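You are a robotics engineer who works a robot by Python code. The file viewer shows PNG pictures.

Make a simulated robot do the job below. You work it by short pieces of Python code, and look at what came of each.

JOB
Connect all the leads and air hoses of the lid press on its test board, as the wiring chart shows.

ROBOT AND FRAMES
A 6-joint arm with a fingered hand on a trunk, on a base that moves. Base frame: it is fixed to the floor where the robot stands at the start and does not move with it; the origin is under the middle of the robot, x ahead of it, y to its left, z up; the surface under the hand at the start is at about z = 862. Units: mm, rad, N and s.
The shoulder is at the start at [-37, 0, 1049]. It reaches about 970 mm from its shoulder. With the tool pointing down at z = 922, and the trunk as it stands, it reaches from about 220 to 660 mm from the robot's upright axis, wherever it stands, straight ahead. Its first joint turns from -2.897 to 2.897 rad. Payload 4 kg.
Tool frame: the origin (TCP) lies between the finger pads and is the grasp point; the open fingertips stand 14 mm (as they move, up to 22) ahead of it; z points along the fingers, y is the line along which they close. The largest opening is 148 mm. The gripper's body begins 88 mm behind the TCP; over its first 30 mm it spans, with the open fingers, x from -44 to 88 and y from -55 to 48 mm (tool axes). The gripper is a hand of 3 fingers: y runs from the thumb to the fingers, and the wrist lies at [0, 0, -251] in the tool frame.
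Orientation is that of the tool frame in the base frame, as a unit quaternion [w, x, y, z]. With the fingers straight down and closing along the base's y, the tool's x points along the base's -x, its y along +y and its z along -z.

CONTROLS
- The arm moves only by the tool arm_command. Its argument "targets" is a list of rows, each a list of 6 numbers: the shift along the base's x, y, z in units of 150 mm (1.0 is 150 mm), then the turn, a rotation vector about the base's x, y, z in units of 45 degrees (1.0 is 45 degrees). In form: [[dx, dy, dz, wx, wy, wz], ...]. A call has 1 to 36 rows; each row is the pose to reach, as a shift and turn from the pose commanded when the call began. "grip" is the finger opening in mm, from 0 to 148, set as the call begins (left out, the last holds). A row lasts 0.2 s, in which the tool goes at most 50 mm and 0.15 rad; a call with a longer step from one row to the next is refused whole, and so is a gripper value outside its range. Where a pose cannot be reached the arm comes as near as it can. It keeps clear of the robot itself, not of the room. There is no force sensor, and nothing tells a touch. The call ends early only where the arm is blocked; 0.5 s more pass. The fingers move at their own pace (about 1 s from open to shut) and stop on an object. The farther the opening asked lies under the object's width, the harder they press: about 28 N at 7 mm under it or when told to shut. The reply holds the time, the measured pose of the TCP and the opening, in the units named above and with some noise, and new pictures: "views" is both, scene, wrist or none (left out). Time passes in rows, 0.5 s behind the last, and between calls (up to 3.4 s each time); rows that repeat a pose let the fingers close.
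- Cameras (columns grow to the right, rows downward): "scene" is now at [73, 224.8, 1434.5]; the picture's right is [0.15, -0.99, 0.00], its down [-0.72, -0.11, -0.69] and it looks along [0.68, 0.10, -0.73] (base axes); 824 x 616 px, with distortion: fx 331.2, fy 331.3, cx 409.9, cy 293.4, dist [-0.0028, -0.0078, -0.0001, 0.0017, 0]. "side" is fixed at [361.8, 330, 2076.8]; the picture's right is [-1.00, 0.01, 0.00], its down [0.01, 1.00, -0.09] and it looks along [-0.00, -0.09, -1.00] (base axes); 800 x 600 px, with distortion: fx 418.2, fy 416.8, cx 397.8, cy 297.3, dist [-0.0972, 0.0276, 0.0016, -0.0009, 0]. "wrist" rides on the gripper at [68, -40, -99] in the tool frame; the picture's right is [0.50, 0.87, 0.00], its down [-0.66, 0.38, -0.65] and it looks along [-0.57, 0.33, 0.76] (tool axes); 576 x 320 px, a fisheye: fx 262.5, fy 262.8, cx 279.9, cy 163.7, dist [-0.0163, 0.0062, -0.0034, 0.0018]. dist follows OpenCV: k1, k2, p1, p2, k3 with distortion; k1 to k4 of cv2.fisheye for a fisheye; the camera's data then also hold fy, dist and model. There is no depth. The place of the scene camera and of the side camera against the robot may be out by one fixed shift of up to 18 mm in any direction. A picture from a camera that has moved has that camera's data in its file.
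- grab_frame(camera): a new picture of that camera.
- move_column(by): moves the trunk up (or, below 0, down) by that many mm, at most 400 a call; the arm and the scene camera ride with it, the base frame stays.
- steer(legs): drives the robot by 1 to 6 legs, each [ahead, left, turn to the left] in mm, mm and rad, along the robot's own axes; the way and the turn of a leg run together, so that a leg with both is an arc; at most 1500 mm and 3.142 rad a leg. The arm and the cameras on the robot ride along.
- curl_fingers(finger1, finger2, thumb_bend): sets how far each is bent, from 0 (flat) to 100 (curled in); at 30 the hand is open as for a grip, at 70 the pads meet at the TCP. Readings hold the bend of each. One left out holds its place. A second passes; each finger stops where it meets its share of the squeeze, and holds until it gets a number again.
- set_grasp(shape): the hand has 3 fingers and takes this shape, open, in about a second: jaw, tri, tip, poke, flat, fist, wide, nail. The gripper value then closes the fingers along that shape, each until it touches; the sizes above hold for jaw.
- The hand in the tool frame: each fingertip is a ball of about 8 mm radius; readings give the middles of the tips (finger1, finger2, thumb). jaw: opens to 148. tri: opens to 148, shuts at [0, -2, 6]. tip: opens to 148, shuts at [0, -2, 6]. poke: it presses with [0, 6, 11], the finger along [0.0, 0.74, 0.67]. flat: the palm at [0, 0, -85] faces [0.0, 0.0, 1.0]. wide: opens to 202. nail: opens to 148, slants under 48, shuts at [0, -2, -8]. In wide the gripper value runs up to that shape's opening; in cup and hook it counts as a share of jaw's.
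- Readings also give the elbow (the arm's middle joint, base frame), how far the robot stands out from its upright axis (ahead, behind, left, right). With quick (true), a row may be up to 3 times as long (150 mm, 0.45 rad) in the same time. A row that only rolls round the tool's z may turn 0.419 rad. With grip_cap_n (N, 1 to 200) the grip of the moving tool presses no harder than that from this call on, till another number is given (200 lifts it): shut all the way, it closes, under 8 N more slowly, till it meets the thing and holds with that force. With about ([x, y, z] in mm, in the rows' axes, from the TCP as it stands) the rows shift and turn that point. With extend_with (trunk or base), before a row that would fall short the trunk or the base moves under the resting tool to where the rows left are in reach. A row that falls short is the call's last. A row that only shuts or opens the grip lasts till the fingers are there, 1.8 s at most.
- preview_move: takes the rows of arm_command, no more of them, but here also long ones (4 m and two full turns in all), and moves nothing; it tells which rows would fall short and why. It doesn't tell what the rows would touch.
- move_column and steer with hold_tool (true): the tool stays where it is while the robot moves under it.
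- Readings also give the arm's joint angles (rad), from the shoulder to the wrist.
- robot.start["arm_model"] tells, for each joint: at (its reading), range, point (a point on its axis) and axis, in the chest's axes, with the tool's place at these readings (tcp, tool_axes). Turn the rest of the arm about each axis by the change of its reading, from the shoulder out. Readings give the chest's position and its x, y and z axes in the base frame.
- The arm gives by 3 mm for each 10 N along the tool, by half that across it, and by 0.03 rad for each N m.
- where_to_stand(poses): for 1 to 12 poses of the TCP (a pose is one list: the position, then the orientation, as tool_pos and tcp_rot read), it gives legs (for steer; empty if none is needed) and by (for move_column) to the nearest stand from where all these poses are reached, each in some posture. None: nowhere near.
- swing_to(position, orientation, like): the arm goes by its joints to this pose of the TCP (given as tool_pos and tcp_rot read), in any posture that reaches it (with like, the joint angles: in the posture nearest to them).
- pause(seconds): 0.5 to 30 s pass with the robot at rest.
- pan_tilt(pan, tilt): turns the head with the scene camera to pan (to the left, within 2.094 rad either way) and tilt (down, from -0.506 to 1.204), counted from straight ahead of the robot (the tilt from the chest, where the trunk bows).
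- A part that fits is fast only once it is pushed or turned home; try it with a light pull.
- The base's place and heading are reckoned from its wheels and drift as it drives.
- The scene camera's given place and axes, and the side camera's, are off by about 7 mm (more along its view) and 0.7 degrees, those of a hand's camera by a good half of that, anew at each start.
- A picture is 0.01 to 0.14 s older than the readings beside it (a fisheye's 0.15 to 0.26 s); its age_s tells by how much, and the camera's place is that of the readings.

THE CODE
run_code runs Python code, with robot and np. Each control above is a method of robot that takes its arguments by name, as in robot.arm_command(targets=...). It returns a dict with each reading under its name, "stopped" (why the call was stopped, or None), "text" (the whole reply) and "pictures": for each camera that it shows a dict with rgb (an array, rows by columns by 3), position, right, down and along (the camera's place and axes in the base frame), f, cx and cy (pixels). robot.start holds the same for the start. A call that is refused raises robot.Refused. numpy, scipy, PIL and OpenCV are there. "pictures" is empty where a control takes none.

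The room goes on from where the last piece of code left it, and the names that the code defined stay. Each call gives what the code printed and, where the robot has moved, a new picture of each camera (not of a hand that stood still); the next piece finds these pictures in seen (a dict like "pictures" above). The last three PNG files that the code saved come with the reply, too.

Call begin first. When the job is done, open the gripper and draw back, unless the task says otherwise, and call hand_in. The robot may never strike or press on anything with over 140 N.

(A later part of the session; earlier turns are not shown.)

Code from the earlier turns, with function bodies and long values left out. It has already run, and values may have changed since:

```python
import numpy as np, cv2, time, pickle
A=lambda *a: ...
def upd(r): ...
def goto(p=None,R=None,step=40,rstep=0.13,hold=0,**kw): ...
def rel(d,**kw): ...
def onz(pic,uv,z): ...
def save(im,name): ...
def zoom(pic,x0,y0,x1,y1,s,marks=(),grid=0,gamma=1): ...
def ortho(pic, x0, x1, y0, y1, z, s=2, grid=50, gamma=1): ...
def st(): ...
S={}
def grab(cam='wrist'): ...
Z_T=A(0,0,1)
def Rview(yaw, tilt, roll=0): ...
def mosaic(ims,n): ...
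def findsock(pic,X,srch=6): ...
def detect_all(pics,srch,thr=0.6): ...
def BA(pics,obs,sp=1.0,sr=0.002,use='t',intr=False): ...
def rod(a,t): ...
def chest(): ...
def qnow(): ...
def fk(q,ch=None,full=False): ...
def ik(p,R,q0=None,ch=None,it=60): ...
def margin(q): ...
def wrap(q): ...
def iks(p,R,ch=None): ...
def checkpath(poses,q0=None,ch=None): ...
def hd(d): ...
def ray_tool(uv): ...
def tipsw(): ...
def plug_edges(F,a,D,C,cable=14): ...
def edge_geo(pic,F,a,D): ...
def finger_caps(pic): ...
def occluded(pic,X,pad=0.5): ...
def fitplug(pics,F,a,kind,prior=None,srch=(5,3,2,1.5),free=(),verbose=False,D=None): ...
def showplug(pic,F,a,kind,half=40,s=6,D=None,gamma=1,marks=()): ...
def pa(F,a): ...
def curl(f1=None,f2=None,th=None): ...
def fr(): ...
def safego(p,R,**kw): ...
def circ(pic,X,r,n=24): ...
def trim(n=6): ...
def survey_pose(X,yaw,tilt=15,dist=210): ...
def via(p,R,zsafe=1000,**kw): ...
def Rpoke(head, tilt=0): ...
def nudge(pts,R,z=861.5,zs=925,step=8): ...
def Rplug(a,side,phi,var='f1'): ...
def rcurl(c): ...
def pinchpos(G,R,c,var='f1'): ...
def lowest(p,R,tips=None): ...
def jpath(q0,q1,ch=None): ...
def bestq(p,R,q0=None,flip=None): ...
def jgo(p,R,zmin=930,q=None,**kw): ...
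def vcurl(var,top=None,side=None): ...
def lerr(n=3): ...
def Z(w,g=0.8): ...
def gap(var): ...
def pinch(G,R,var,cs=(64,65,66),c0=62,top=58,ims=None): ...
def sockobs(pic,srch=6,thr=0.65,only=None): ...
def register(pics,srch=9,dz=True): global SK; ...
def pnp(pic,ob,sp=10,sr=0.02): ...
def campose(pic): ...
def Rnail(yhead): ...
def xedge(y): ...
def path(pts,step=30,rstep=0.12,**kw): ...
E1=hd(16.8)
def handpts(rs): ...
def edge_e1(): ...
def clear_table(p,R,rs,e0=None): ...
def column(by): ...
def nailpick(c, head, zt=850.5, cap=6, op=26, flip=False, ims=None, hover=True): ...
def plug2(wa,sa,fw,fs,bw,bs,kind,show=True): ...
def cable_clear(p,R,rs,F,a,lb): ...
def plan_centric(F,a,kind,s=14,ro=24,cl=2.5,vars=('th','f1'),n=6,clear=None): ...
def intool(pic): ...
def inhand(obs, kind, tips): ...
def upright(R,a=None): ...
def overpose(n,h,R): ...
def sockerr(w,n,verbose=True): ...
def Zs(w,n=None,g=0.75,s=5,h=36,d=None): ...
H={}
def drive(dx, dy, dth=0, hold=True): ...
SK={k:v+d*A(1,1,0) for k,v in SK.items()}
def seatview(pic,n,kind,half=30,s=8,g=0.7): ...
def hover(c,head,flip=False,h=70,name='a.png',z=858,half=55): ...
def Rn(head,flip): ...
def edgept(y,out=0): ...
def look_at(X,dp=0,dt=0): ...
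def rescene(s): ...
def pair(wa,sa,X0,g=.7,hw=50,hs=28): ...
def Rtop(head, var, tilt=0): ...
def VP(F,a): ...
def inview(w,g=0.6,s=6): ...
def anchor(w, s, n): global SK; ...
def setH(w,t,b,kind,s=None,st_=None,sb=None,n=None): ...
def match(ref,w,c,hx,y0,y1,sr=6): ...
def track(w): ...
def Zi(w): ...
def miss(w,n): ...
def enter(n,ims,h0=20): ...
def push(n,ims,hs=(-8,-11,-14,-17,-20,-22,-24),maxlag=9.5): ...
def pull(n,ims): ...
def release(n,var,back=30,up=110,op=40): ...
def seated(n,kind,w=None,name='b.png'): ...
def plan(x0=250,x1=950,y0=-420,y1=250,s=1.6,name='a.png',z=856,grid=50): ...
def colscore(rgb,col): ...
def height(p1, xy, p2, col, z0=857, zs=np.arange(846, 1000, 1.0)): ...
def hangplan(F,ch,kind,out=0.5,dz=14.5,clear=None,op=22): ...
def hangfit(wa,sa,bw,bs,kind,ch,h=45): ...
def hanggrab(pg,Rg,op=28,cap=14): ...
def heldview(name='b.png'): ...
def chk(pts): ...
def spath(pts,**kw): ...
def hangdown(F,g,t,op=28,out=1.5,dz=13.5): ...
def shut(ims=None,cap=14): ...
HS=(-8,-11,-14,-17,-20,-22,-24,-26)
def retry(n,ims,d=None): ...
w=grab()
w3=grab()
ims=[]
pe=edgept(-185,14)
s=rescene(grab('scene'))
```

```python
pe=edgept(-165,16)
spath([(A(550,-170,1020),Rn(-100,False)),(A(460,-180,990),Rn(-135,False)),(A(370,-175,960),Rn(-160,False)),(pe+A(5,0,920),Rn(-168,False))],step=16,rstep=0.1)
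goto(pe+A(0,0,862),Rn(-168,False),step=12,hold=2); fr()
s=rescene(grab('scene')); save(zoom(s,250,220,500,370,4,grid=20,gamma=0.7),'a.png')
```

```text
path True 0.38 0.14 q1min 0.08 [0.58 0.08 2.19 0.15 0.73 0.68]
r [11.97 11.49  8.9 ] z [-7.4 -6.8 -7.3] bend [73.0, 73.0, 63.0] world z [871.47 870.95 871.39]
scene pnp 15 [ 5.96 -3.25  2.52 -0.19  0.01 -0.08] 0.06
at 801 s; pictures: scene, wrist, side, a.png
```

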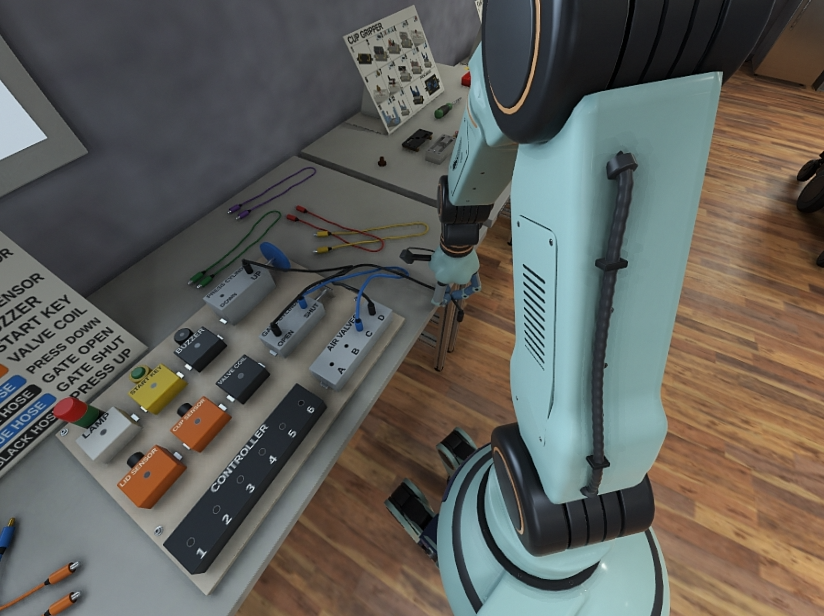

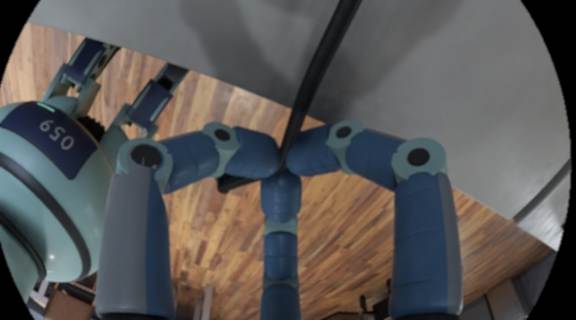

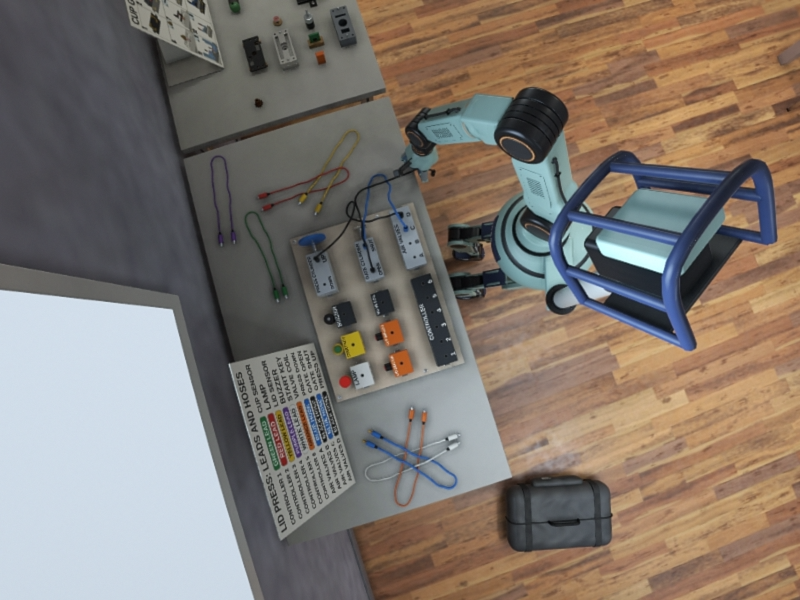

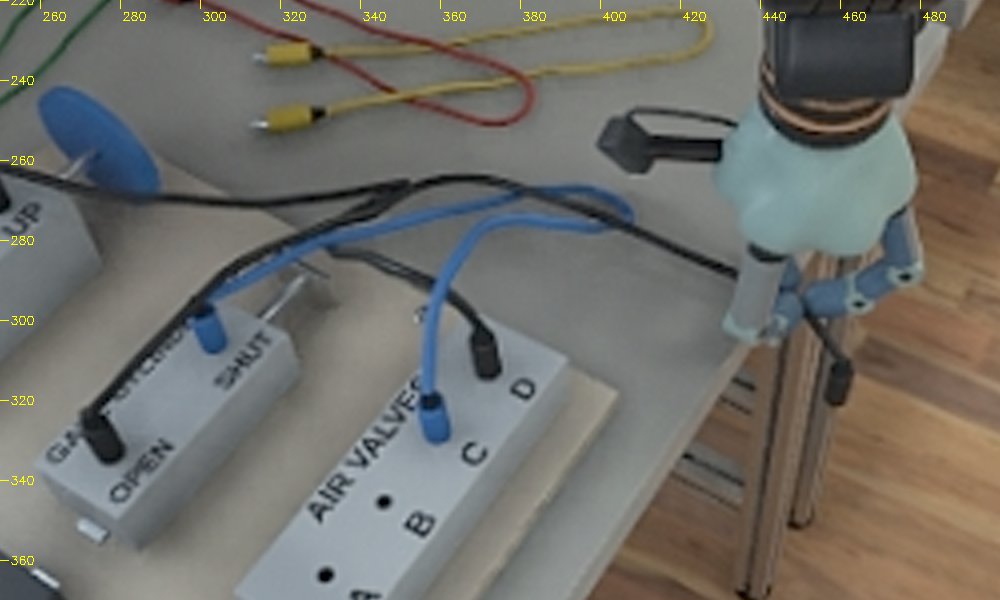

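```python
src='''
def letgo(z=853,op=28,ahead=35,g=15,wait=1.0):
    p=S['cp'].copy(); goto([p[0],p[1],z],step=4,hold=1); goto(grip=op,hold=4); rel([0,0,75],step=15)
    upd(robot.set_grasp(shape='jaw')); N=A(p[0],p[1],825)-ahead*E1
    jgo(A(N[0],N[1],922)-12*E1,Rtop(g,'th',-7),zmin=880,grip=60,hold=3)
    wa=grab(); sa=rescene(grab('scene')); save(pair(wa,sa,N),'a.png'); return wa,sa
'''
exec(src); open('lib16.py','a').write(src)
wa,sa=letgo()
```

```text
scene pnp 15 [ 5.87 -3.24  2.5  -0.17  0.06 -0.08] 0.07
at 810 s; pictures: scene, wrist, side, a.png
```

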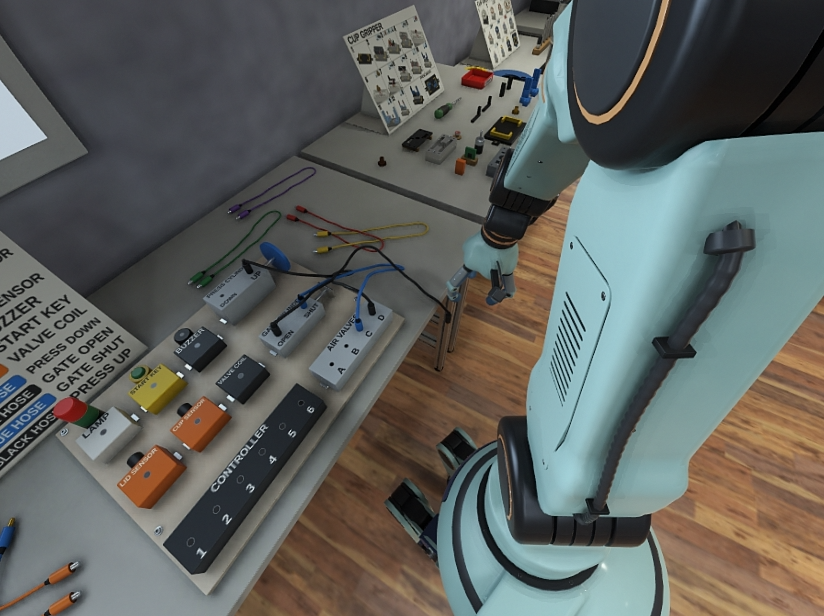

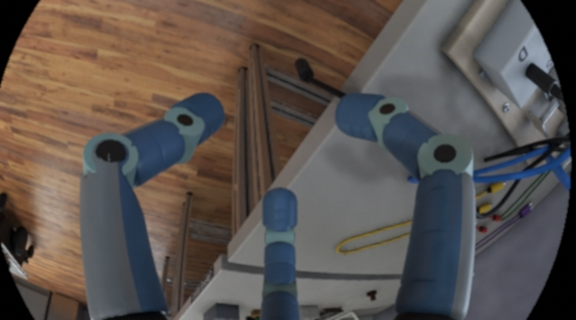

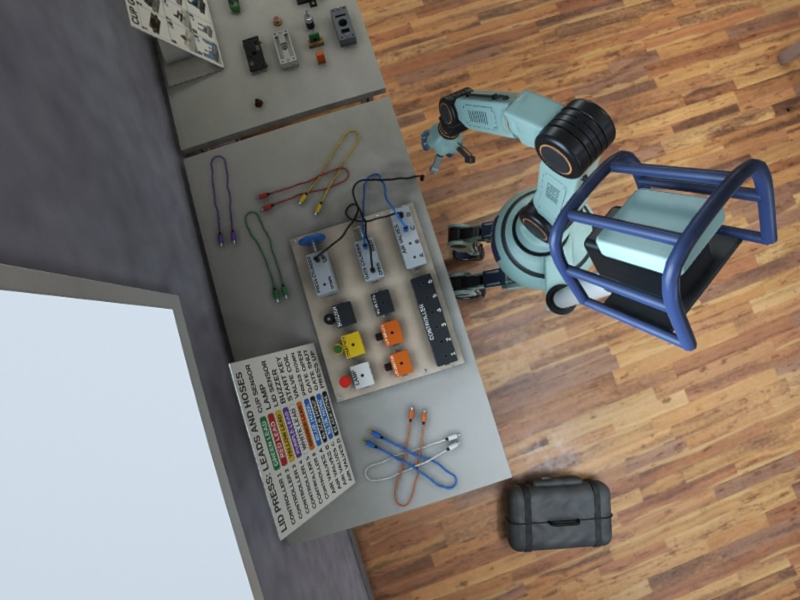

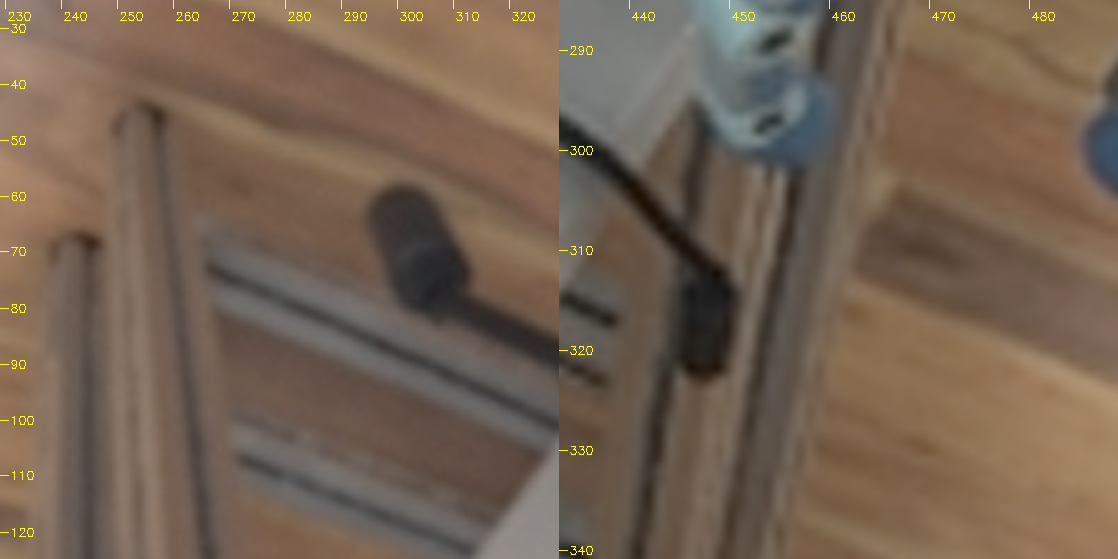

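```python
F,a=hangfit(wa,sa,(306,74.5),(448,315),'hose',10,h=50)
```

```text
[ 282.1  -168.68  800.04] [0.09 0.09]
F [ 281.96 -168.63  776.03] heading 142.5 pitch -88.5 out 22.3
gap 15 tilt -13 clear -2.4
cost 22.0 n 83 {}
F [ 280.27 -167.51  780.64] heading 76.0 pitch -87.7
at 812 s; pictures: scene, wrist, side, a.png
```

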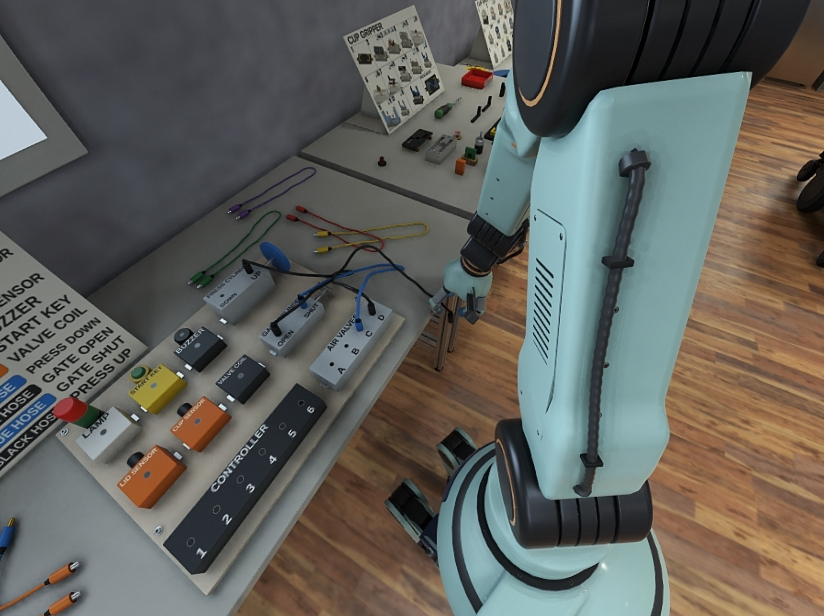

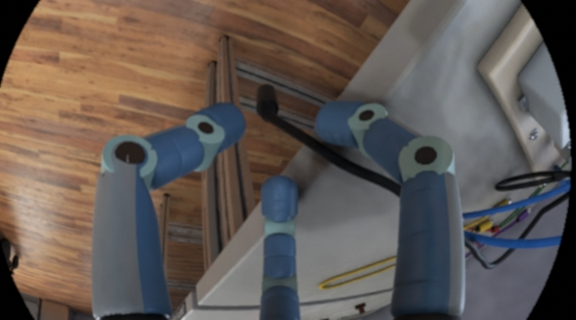

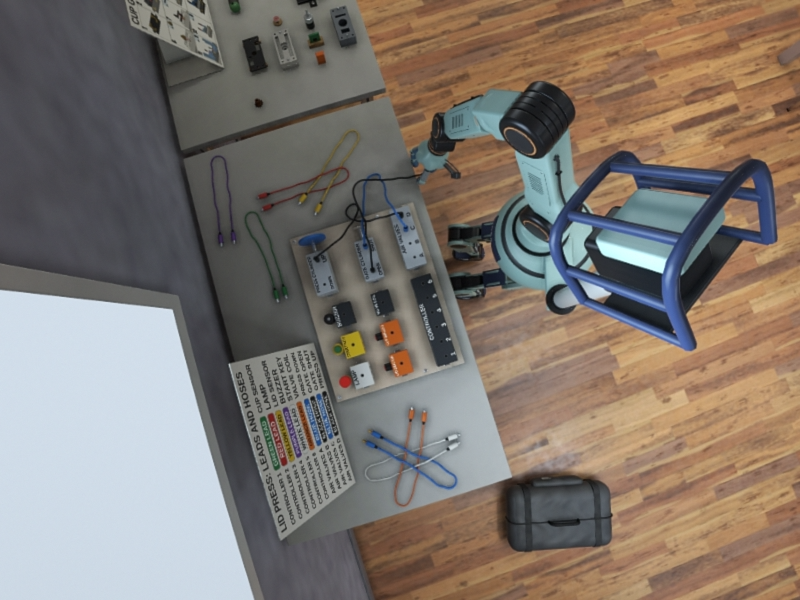

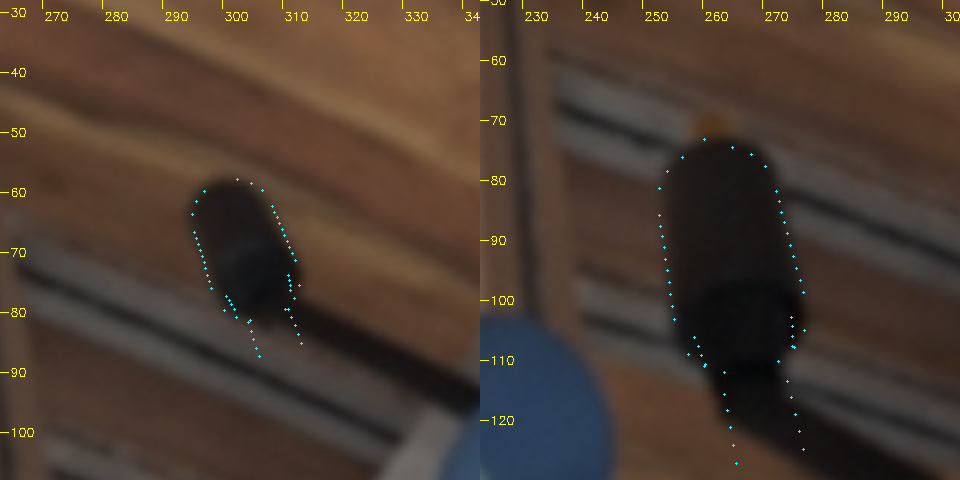

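```python
for g,t in ((17,-16),(17,-19),(17,-22)):
    R_=Rtop(g,'th',t); p_=F+A(0,0,13.5)-R_@(6*Z_T)-2*E1; print(g,t,[round(clear_table(p_+A(0,0,h),R_,[21]*3),1) for h in (0,15,30)],iks(p_,R_)[:1])
rel(-6*E1)
ims=hangdown(F,17,-20,op=27,out=2)
```

```text
17 -16 [np.float64(4.0), np.float64(4.0), np.float64(4.0)] [array([ 0.73,  0.33,  2.43,  1.32,  0.37, -2.28])]
17 -19 [np.float64(5.1), np.float64(5.1), np.float64(5.1)] [array([ 0.76,  0.34,  2.45,  1.46,  0.41, -2.45])]
17 -22 [np.float64(6.2), np.float64(6.2), np.float64(6.2)] [array([ 0.8 ,  0.35,  2.47,  1.57,  0.46, -2.59])]
clear 5.41701607370257
e [ 0.18 -0.35  1.02] down [0.71 0.19 0.92]
at 820 s; pictures: scene, wrist, side, b.png
```

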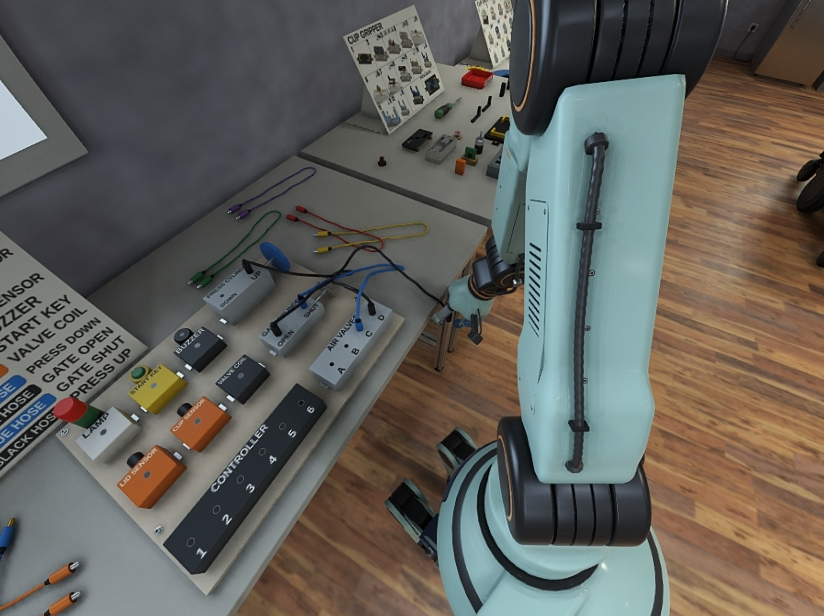

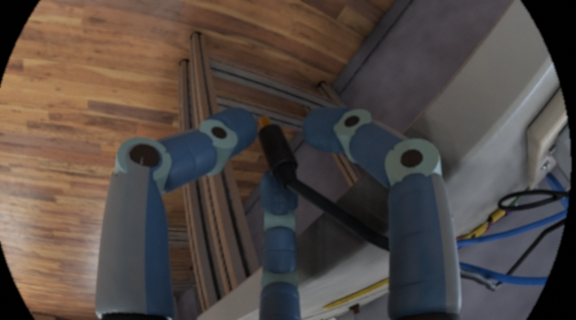

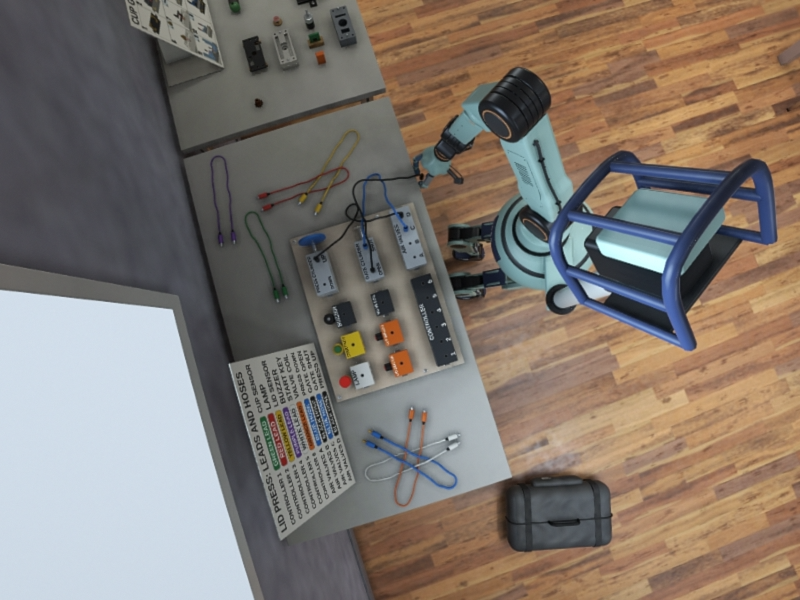

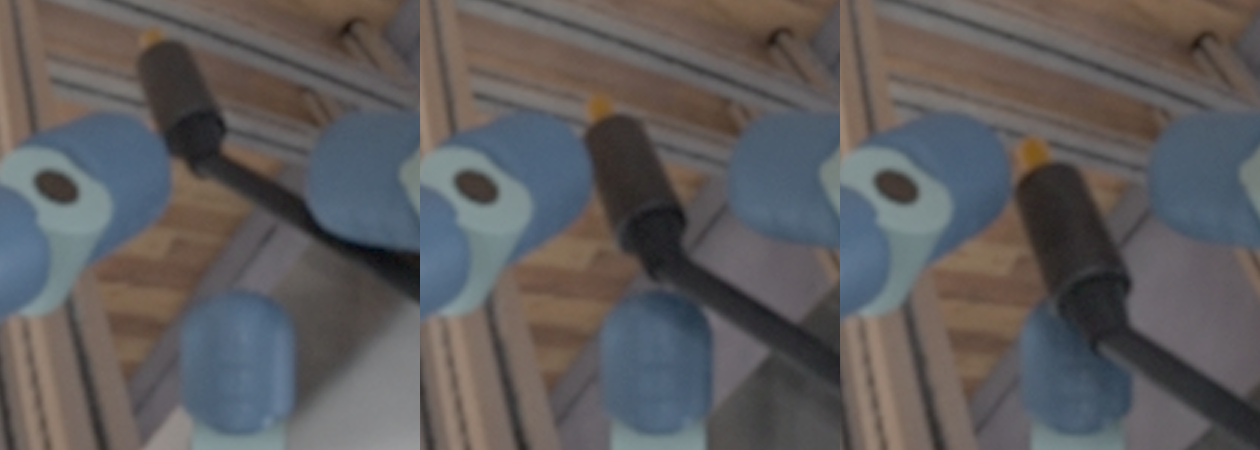

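```python
G=S['cp']+S['cR']@(6*Z_T)-3*E1+A(0,0,0.5); Rg=Rtop(17,'th',-14); goto(G-Rg@(6*Z_T),Rg,hold=2)
r_=shut([Z(grab(),0.6)])
if 10<r_<14:
    p0=S['cp'].copy(); R2=Rtop(-70,'th',0)
    spath([(p0+A(0,0,75)-10*E1,Rg),(A(290,-175,980),Rtop(10,'th',-6)),(A(340,-110,1050),Rtop(-25,'th',0)),(A(340,20,1050),Rtop(-60,'th',0)),(SK['B']+A(0,0,115),R2),(SK['B']+A(0,0,85),R2)],step=22)
    goto(hold=3); w,s=heldview('a.png')
```

```text
r [12.48 15.13 11.9 ] z [5.5 5.8 6.3] bend [67.0, 67.0, 68.0] world z [798.19 798.11 793.1 ]
r [11.14 14.65  9.8 ] z [6.2 5.1 5.5] bend [68.0, 67.0, 68.0] world z [797.54 798.93 794.39]
path True 0.14 0.32 q1min -0.16 [-0.14 -0.11  2.17 -0.03  0.9   1.38]
scene pnp 15 [ 5.81 -3.02  2.43 -0.09  0.09 -0.05] 0.06
at 830 s; pictures: scene, wrist, side, b.png, a.png
```

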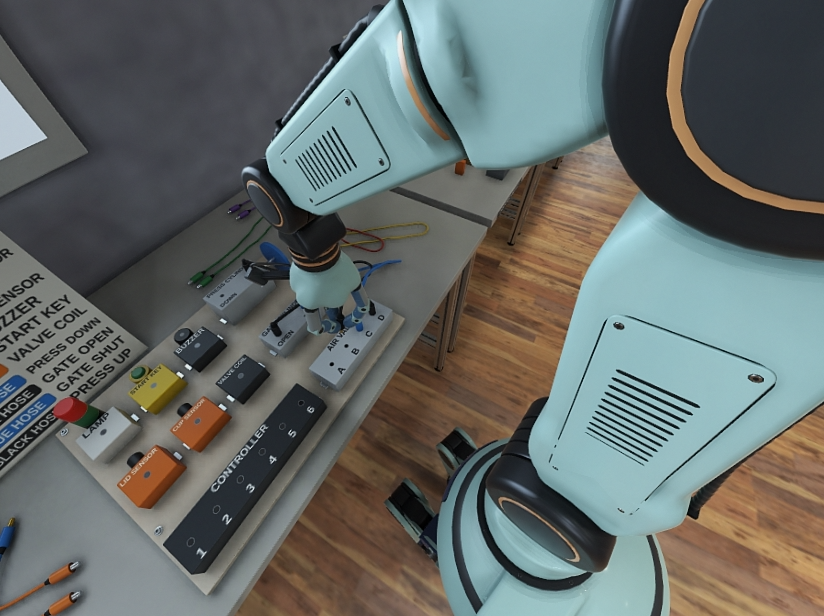

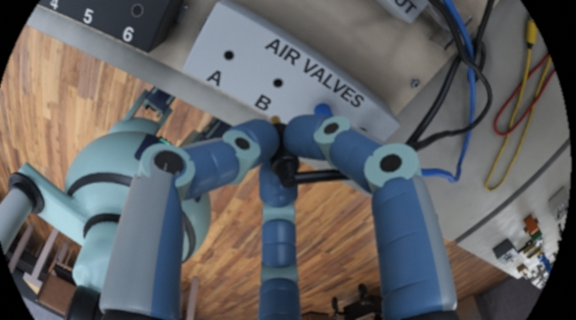

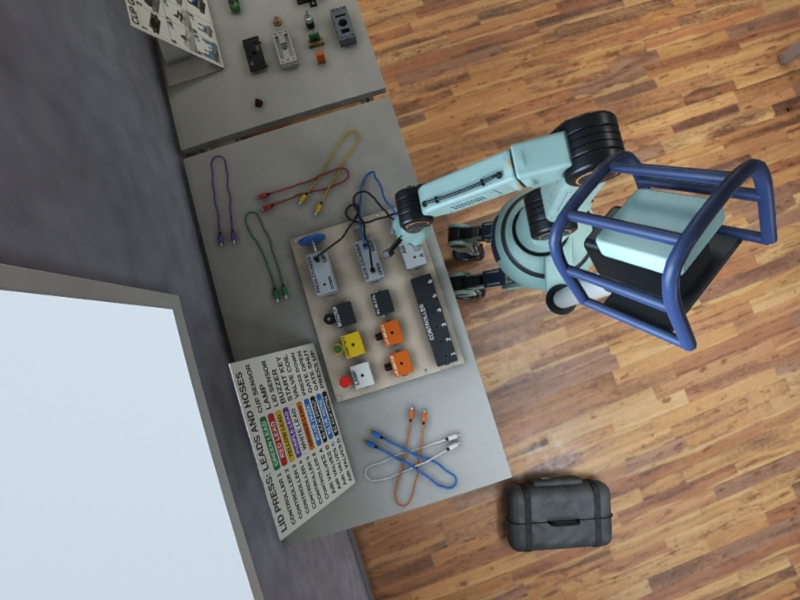

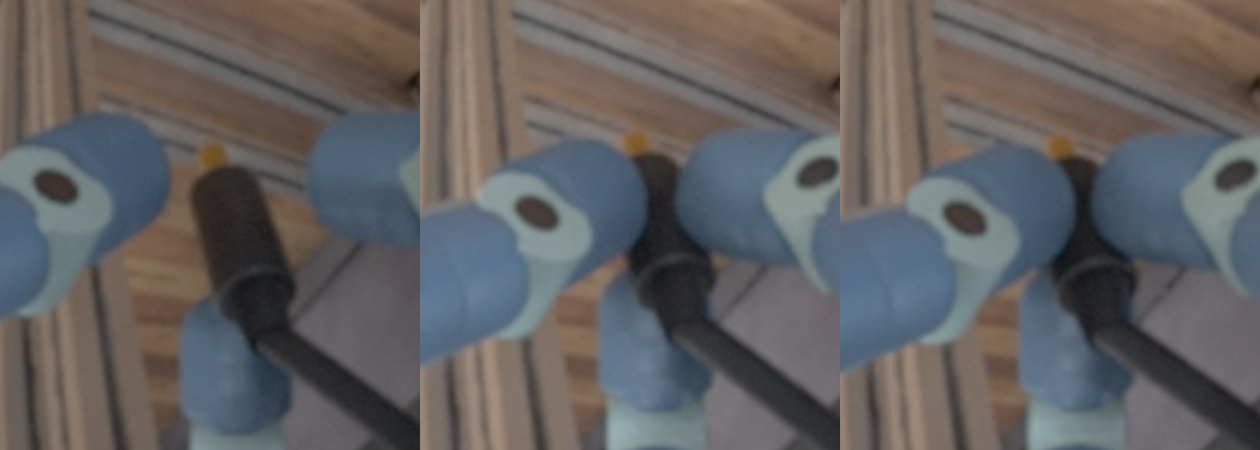

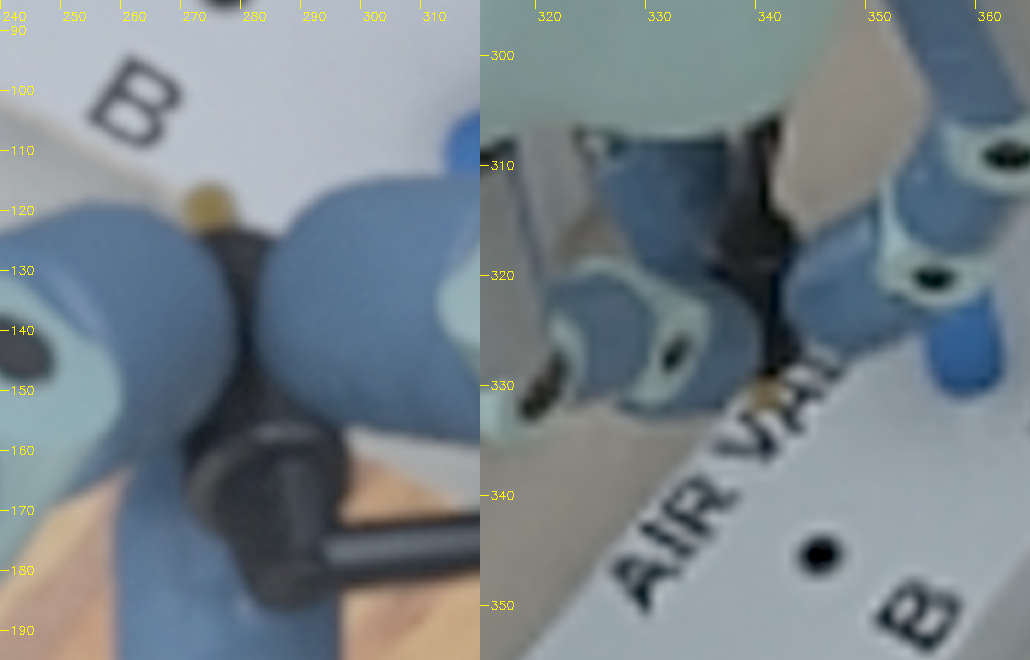

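```python
src='''
def insert(n,kind,hs=None,maxlag=10.5):
    ims=[]; H.pop('z0',None); ok=enter(n,ims)
    if not ok and 'z0' in H:
        m=miss(grab(),n)
        if m is not None and m[2]<2.5 and np.hypot(*m[:2])<3.5: print('retry'); ok=retry(n,ims,m[:2]*max(1,1.0/max(np.hypot(*m[:2]),1e-3)))
    if ok: push(n,ims,hs=hs or HS,maxlag=maxlag); pull(n,ims)
    save(mosaic(ims,min(len(ims),10)),'a.png'); print(ok); return ok
'''
exec(src); open('lib16.py','a').write(src)
setH(w,(274.8,119.7),(284.5,166),'hose',s,(341.0,331.0),None,'B')
ok=insert('B','hose')
```

```text
scene pnp 15 [ 5.61 -3.47  2.79 -0.06  0.1  -0.04] 0.06
tip [-0.11 -3.27 31.31] back [-2.15  3.68 -1.41] axis [ 0.06 -0.21  0.98] tilt 12.5 cost 3.8 sd [0.55 0.43 0.93]
track [0.5  0.25] 0.99 [0.   0.25] 0.95
miss [ -1.59   1.34 -22.14]
track [0.5  0.25] 0.99 [0.   0.25] 0.94
miss [  0.09  -0.6  -11.52]
miss [-0.65  0.05 -4.6 ]
at -5: miss [0.45 0.04 4.35] lag 0.6 back moved [0.  1.5] 0.9
-8 lag 0.6 hand depth 6.8 slip [0.  1.5] 0.9
-11 lag 2.4 hand depth 8.0 slip [-0.25  2.5 ] 0.88
-14 lag 5.0 hand depth 9.6 slip [0.25 2.75] 0.89
-17 lag 3.5 hand depth 13.8 slip [0.25 2.75] 0.88
-20 lag 6.7 hand depth 14.1 slip [0.75 4.  ] 0.85
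-22 lag 7.4 hand depth 14.7 slip [1.25 5.25] 0.85
-24 lag 8.6 hand depth 15.4 slip [2.   6.25] 0.76
-26 lag 10.7 hand depth 16.7 slip [3.25 8.  ] 0.6
pull 0.5 lag 1.0 hand depth 15.3
pull 3.0 lag 0.5 hand depth 14.3
pull 0.5 lag 2.7 hand depth 14.6
True
at 845 s; pictures: scene, wrist, side, a.png
```

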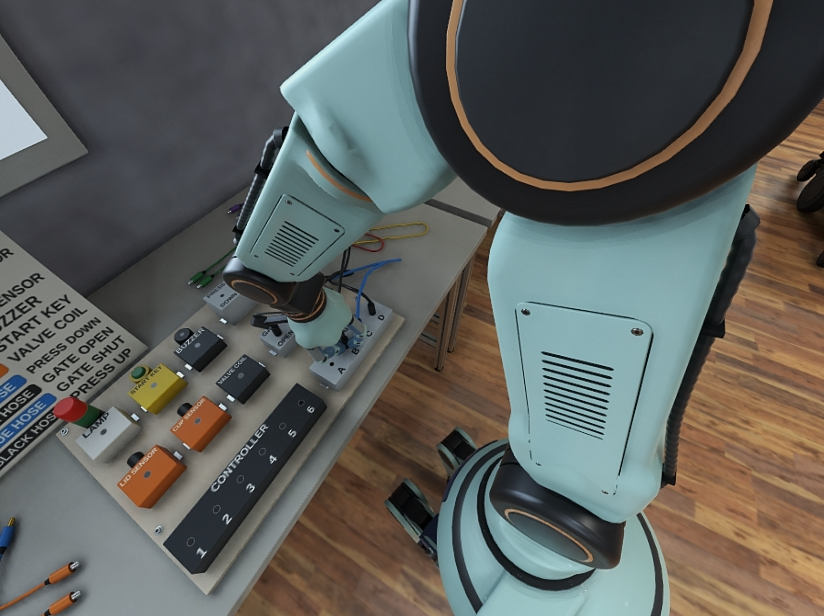

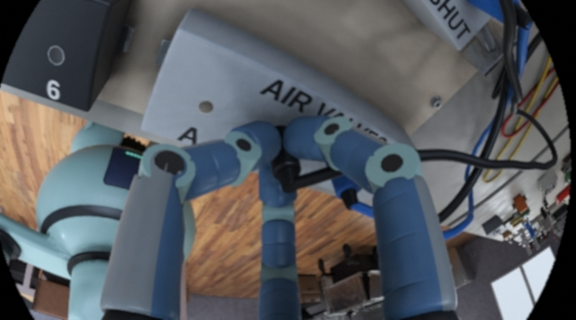

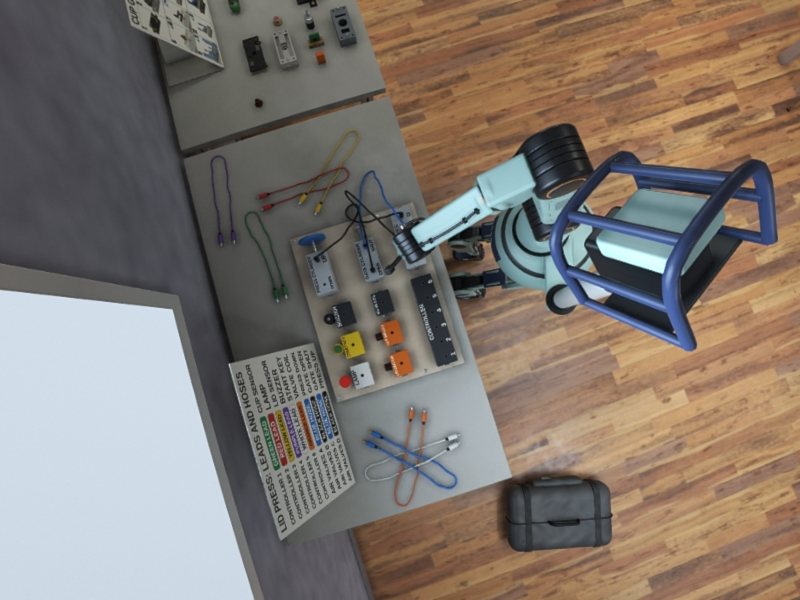

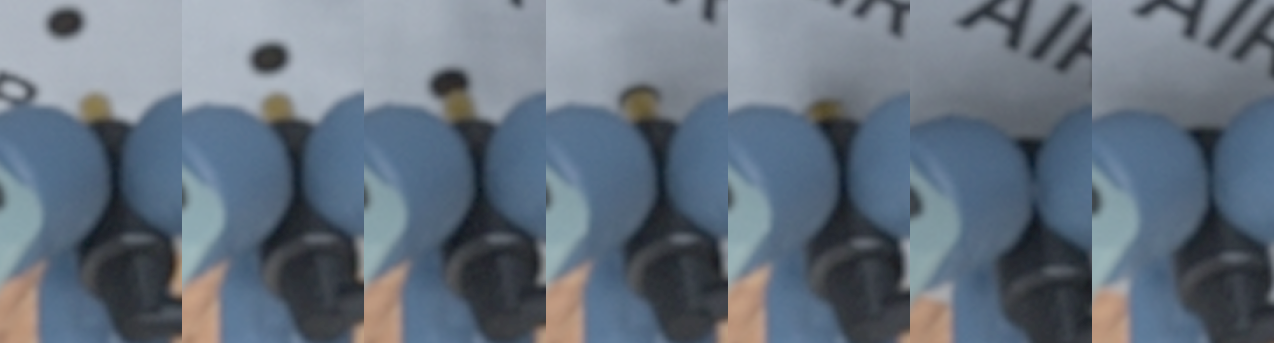

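```python
release('B','th',back=0,up=62,op=30); goto(grip=90,hold=4); seated('B','hose')
rel([30,0,70]); safego(A(400,230,1060),Rtop(-70,'th',0),grip=148)
print(qnow())
```

```text
scene pnp 14 [ 5.6  -3.69  2.63 -0.12  0.15 -0.09] 0.05
B front face above the top: 1.3 mm
[-0.5   0.13  1.63 -0.09  1.23  1.75]
at 853 s; pictures: scene, wrist, side, b.png
```

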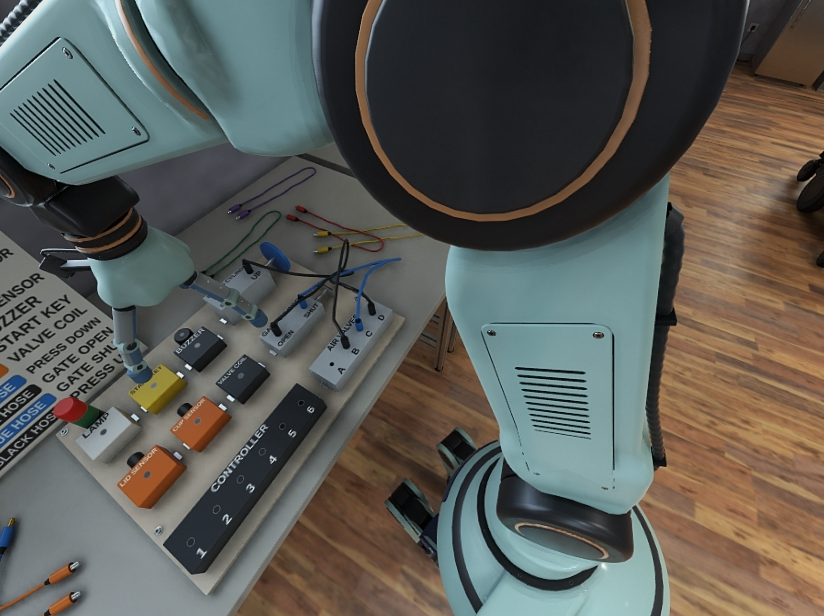

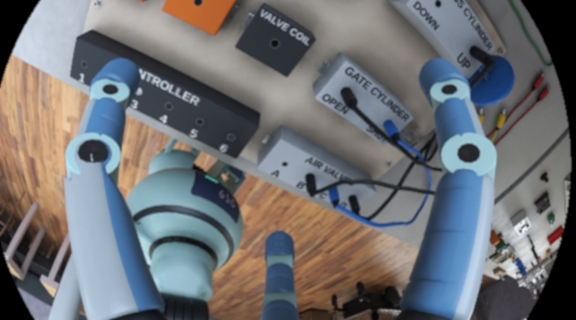

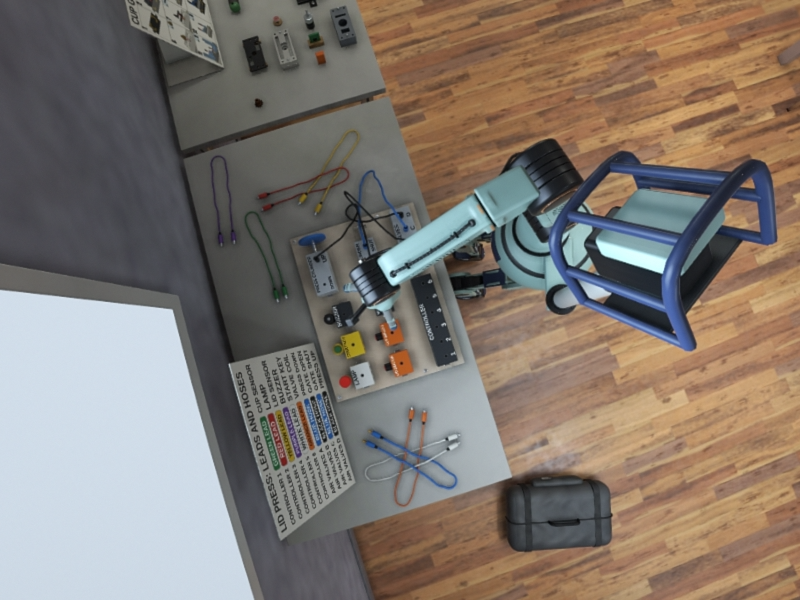

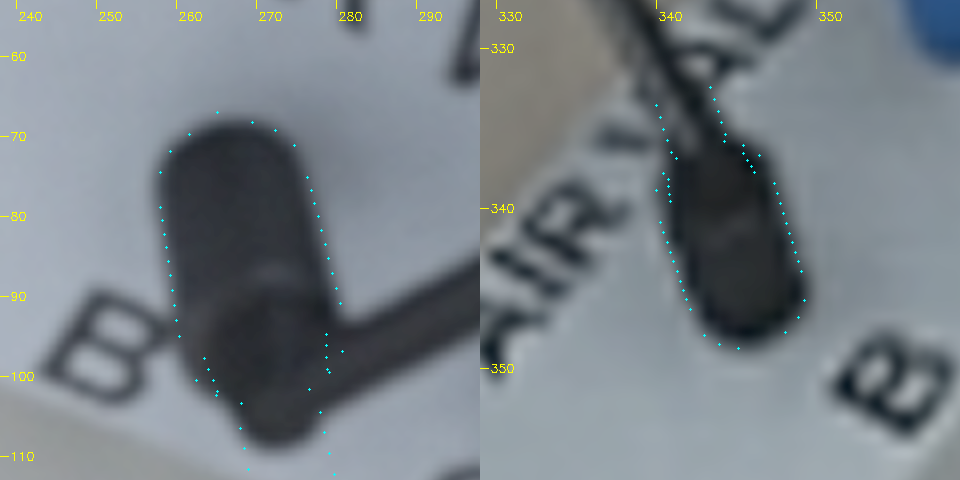

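```python
sd=grab('side'); print('corner',onz(sd,(511,477),850))
safego(A(380,120,1080),Rtop(-70,'th',0))
drive(-70,200,hold=False); drive(-55,230,hold=False)
look_at([330,520,850]); st()
p,R=survey_pose(A(330,620,855),180,20,330); print(p,iks(p,R))
```

```text
corner [ 30.12 750.24 850.  ]
[-65.3, 218.3, 0.002] [307.1, 316.6, 1082.4] [-0.26, -0.047, 0.0, 1.784, -0.051, 1.232, 1.497]
[-121.4, 451.4, 0.007] [252.3, 550.0, 1085.1] [-0.26, -0.047, 0.0, 1.784, -0.051, 1.232, 1.497]
p [ 252.4  550.  1085.1] err [0.1 0.  0. ] rerr [0. 0. 0.] q [-0.26, -0.047, 0.0, 1.784, -0.051, 1.232, 1.497] tips [[71.0, 41.1, 5.7], [-71.0, 40.6, 5.3], [-0.5, -81.8, 5.8]] t 860.5
[ 368.53  620.39 1059.32] [array([-0.4 ,  0.12,  1.69, -0.26,  0.86,  2.62]), array([-0.4 ,  0.12,  1.69,  2.88, -0.86, -0.52])]
at 860 s; pictures: scene, wrist, side
```

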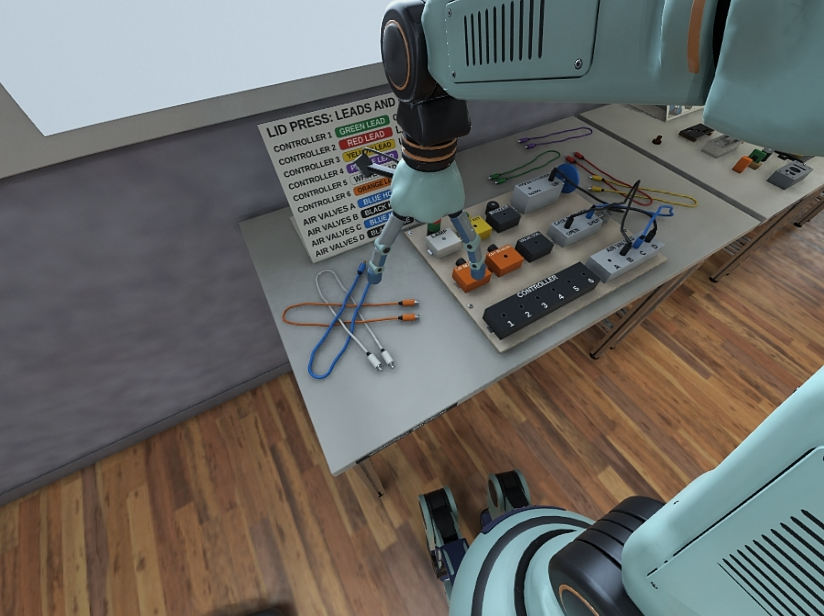

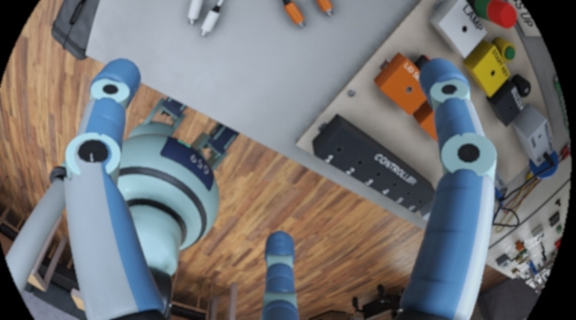

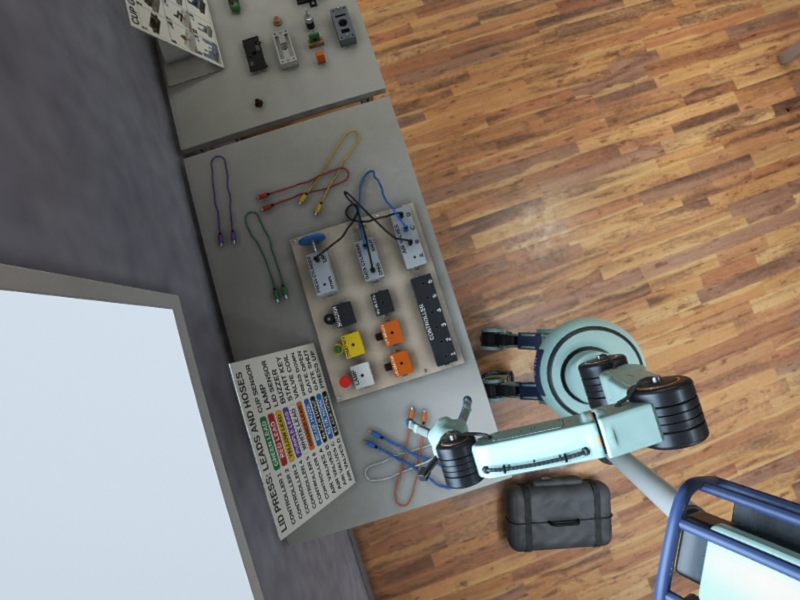

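```python
w0=grab()
p,R=survey_pose(A(320,640,855),180,20,330)
jgo(p,R,zmin=985,hold=3); w=grab(); S['w1']=w
save(ortho(w,140,520,480,860,856,2.8,20,gamma=0.9),'a.png')
p,R=survey_pose(A(340,330,890),180,15,290); jgo(p,R,zmin=1000,hold=3); w2=grab()
p,R=survey_pose(A(330,300,890),140,15,290); jgo(p,R,zmin=1000,hold=3); w3=grab()
register([w2,w3],dz=False)
```

```text
reg 19 [-0.73 -1.93 -0.   -1.3 ] med 0.5466259366909654
reg 19 [-0. -0. -0. -0.] med 0.5462097451158101
drift [-1.07 -0.53  0.11] [1.78 0.32 0.11]
at 866 s; pictures: scene, wrist, side, a.png
```

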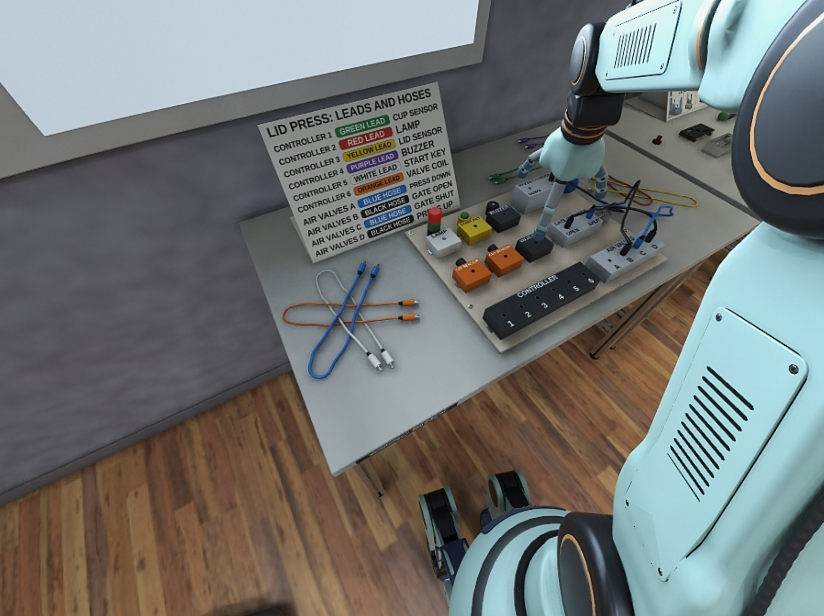

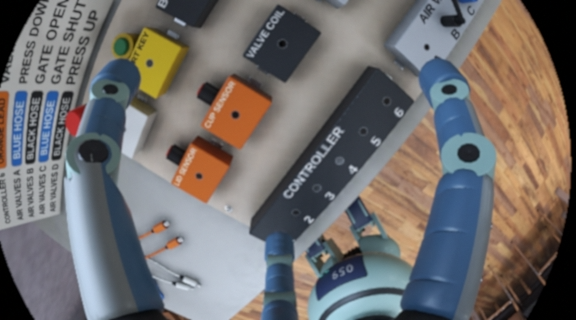

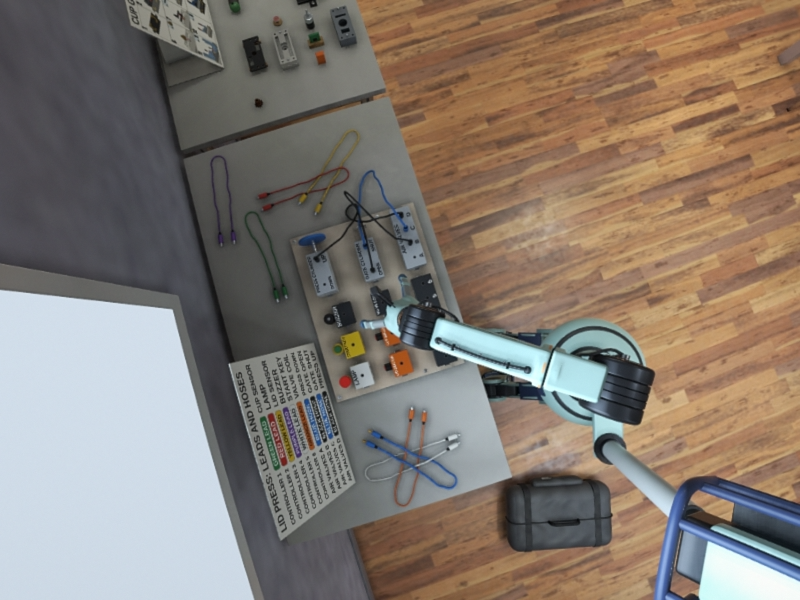

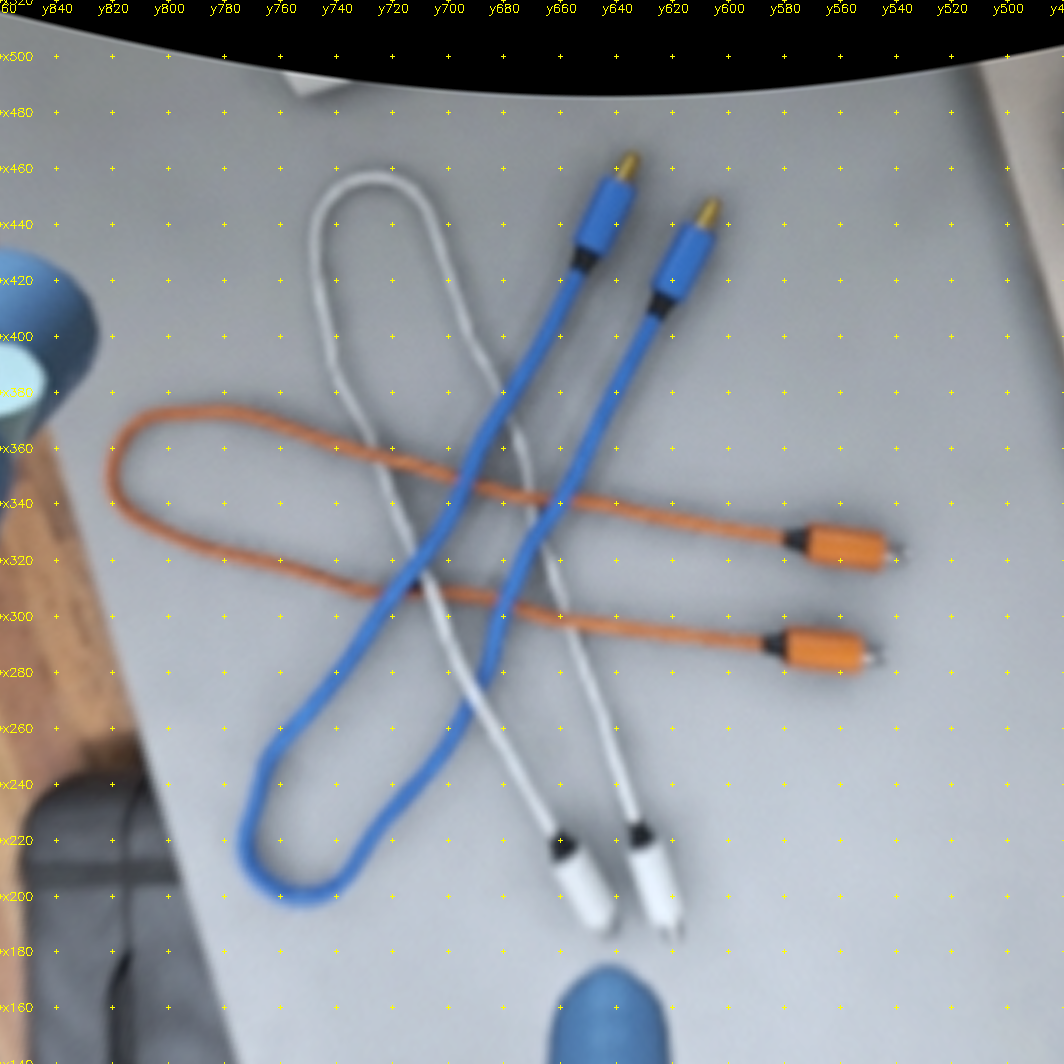

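```python
upd(robot.set_grasp(shape='nail')); goto(grip=22,hold=2)
for fl in (False,True): print(fl,iks(A(401,665,850),Rn(-28,fl))[:1])
jgo(A(380,640,1030),Rn(-28,True),zmin=1000)
hover((401,665),-28,True,h=62,z=853.5,half=50); st()
```

```text
False [array([-0.37,  0.65,  1.39, -0.08,  0.94, -0.67])]
True [array([-0.37,  0.65,  1.39, -0.08,  0.94,  2.47])]
p [413.6 664.4 907. ] err [ 0.61 -1.02 -5.  ] rerr [ 0.03  0.11 -0.02] q [-0.363, 0.606, 0.0, 1.29, -0.07, 1.08, 2.456] tips [[15.5, 8.3, -7.6], [-15.9, 9.9, -8.7], [0.2, -19.1, -8.6]] t 874.0
at 874 s; pictures: scene, wrist, side, a.png
```

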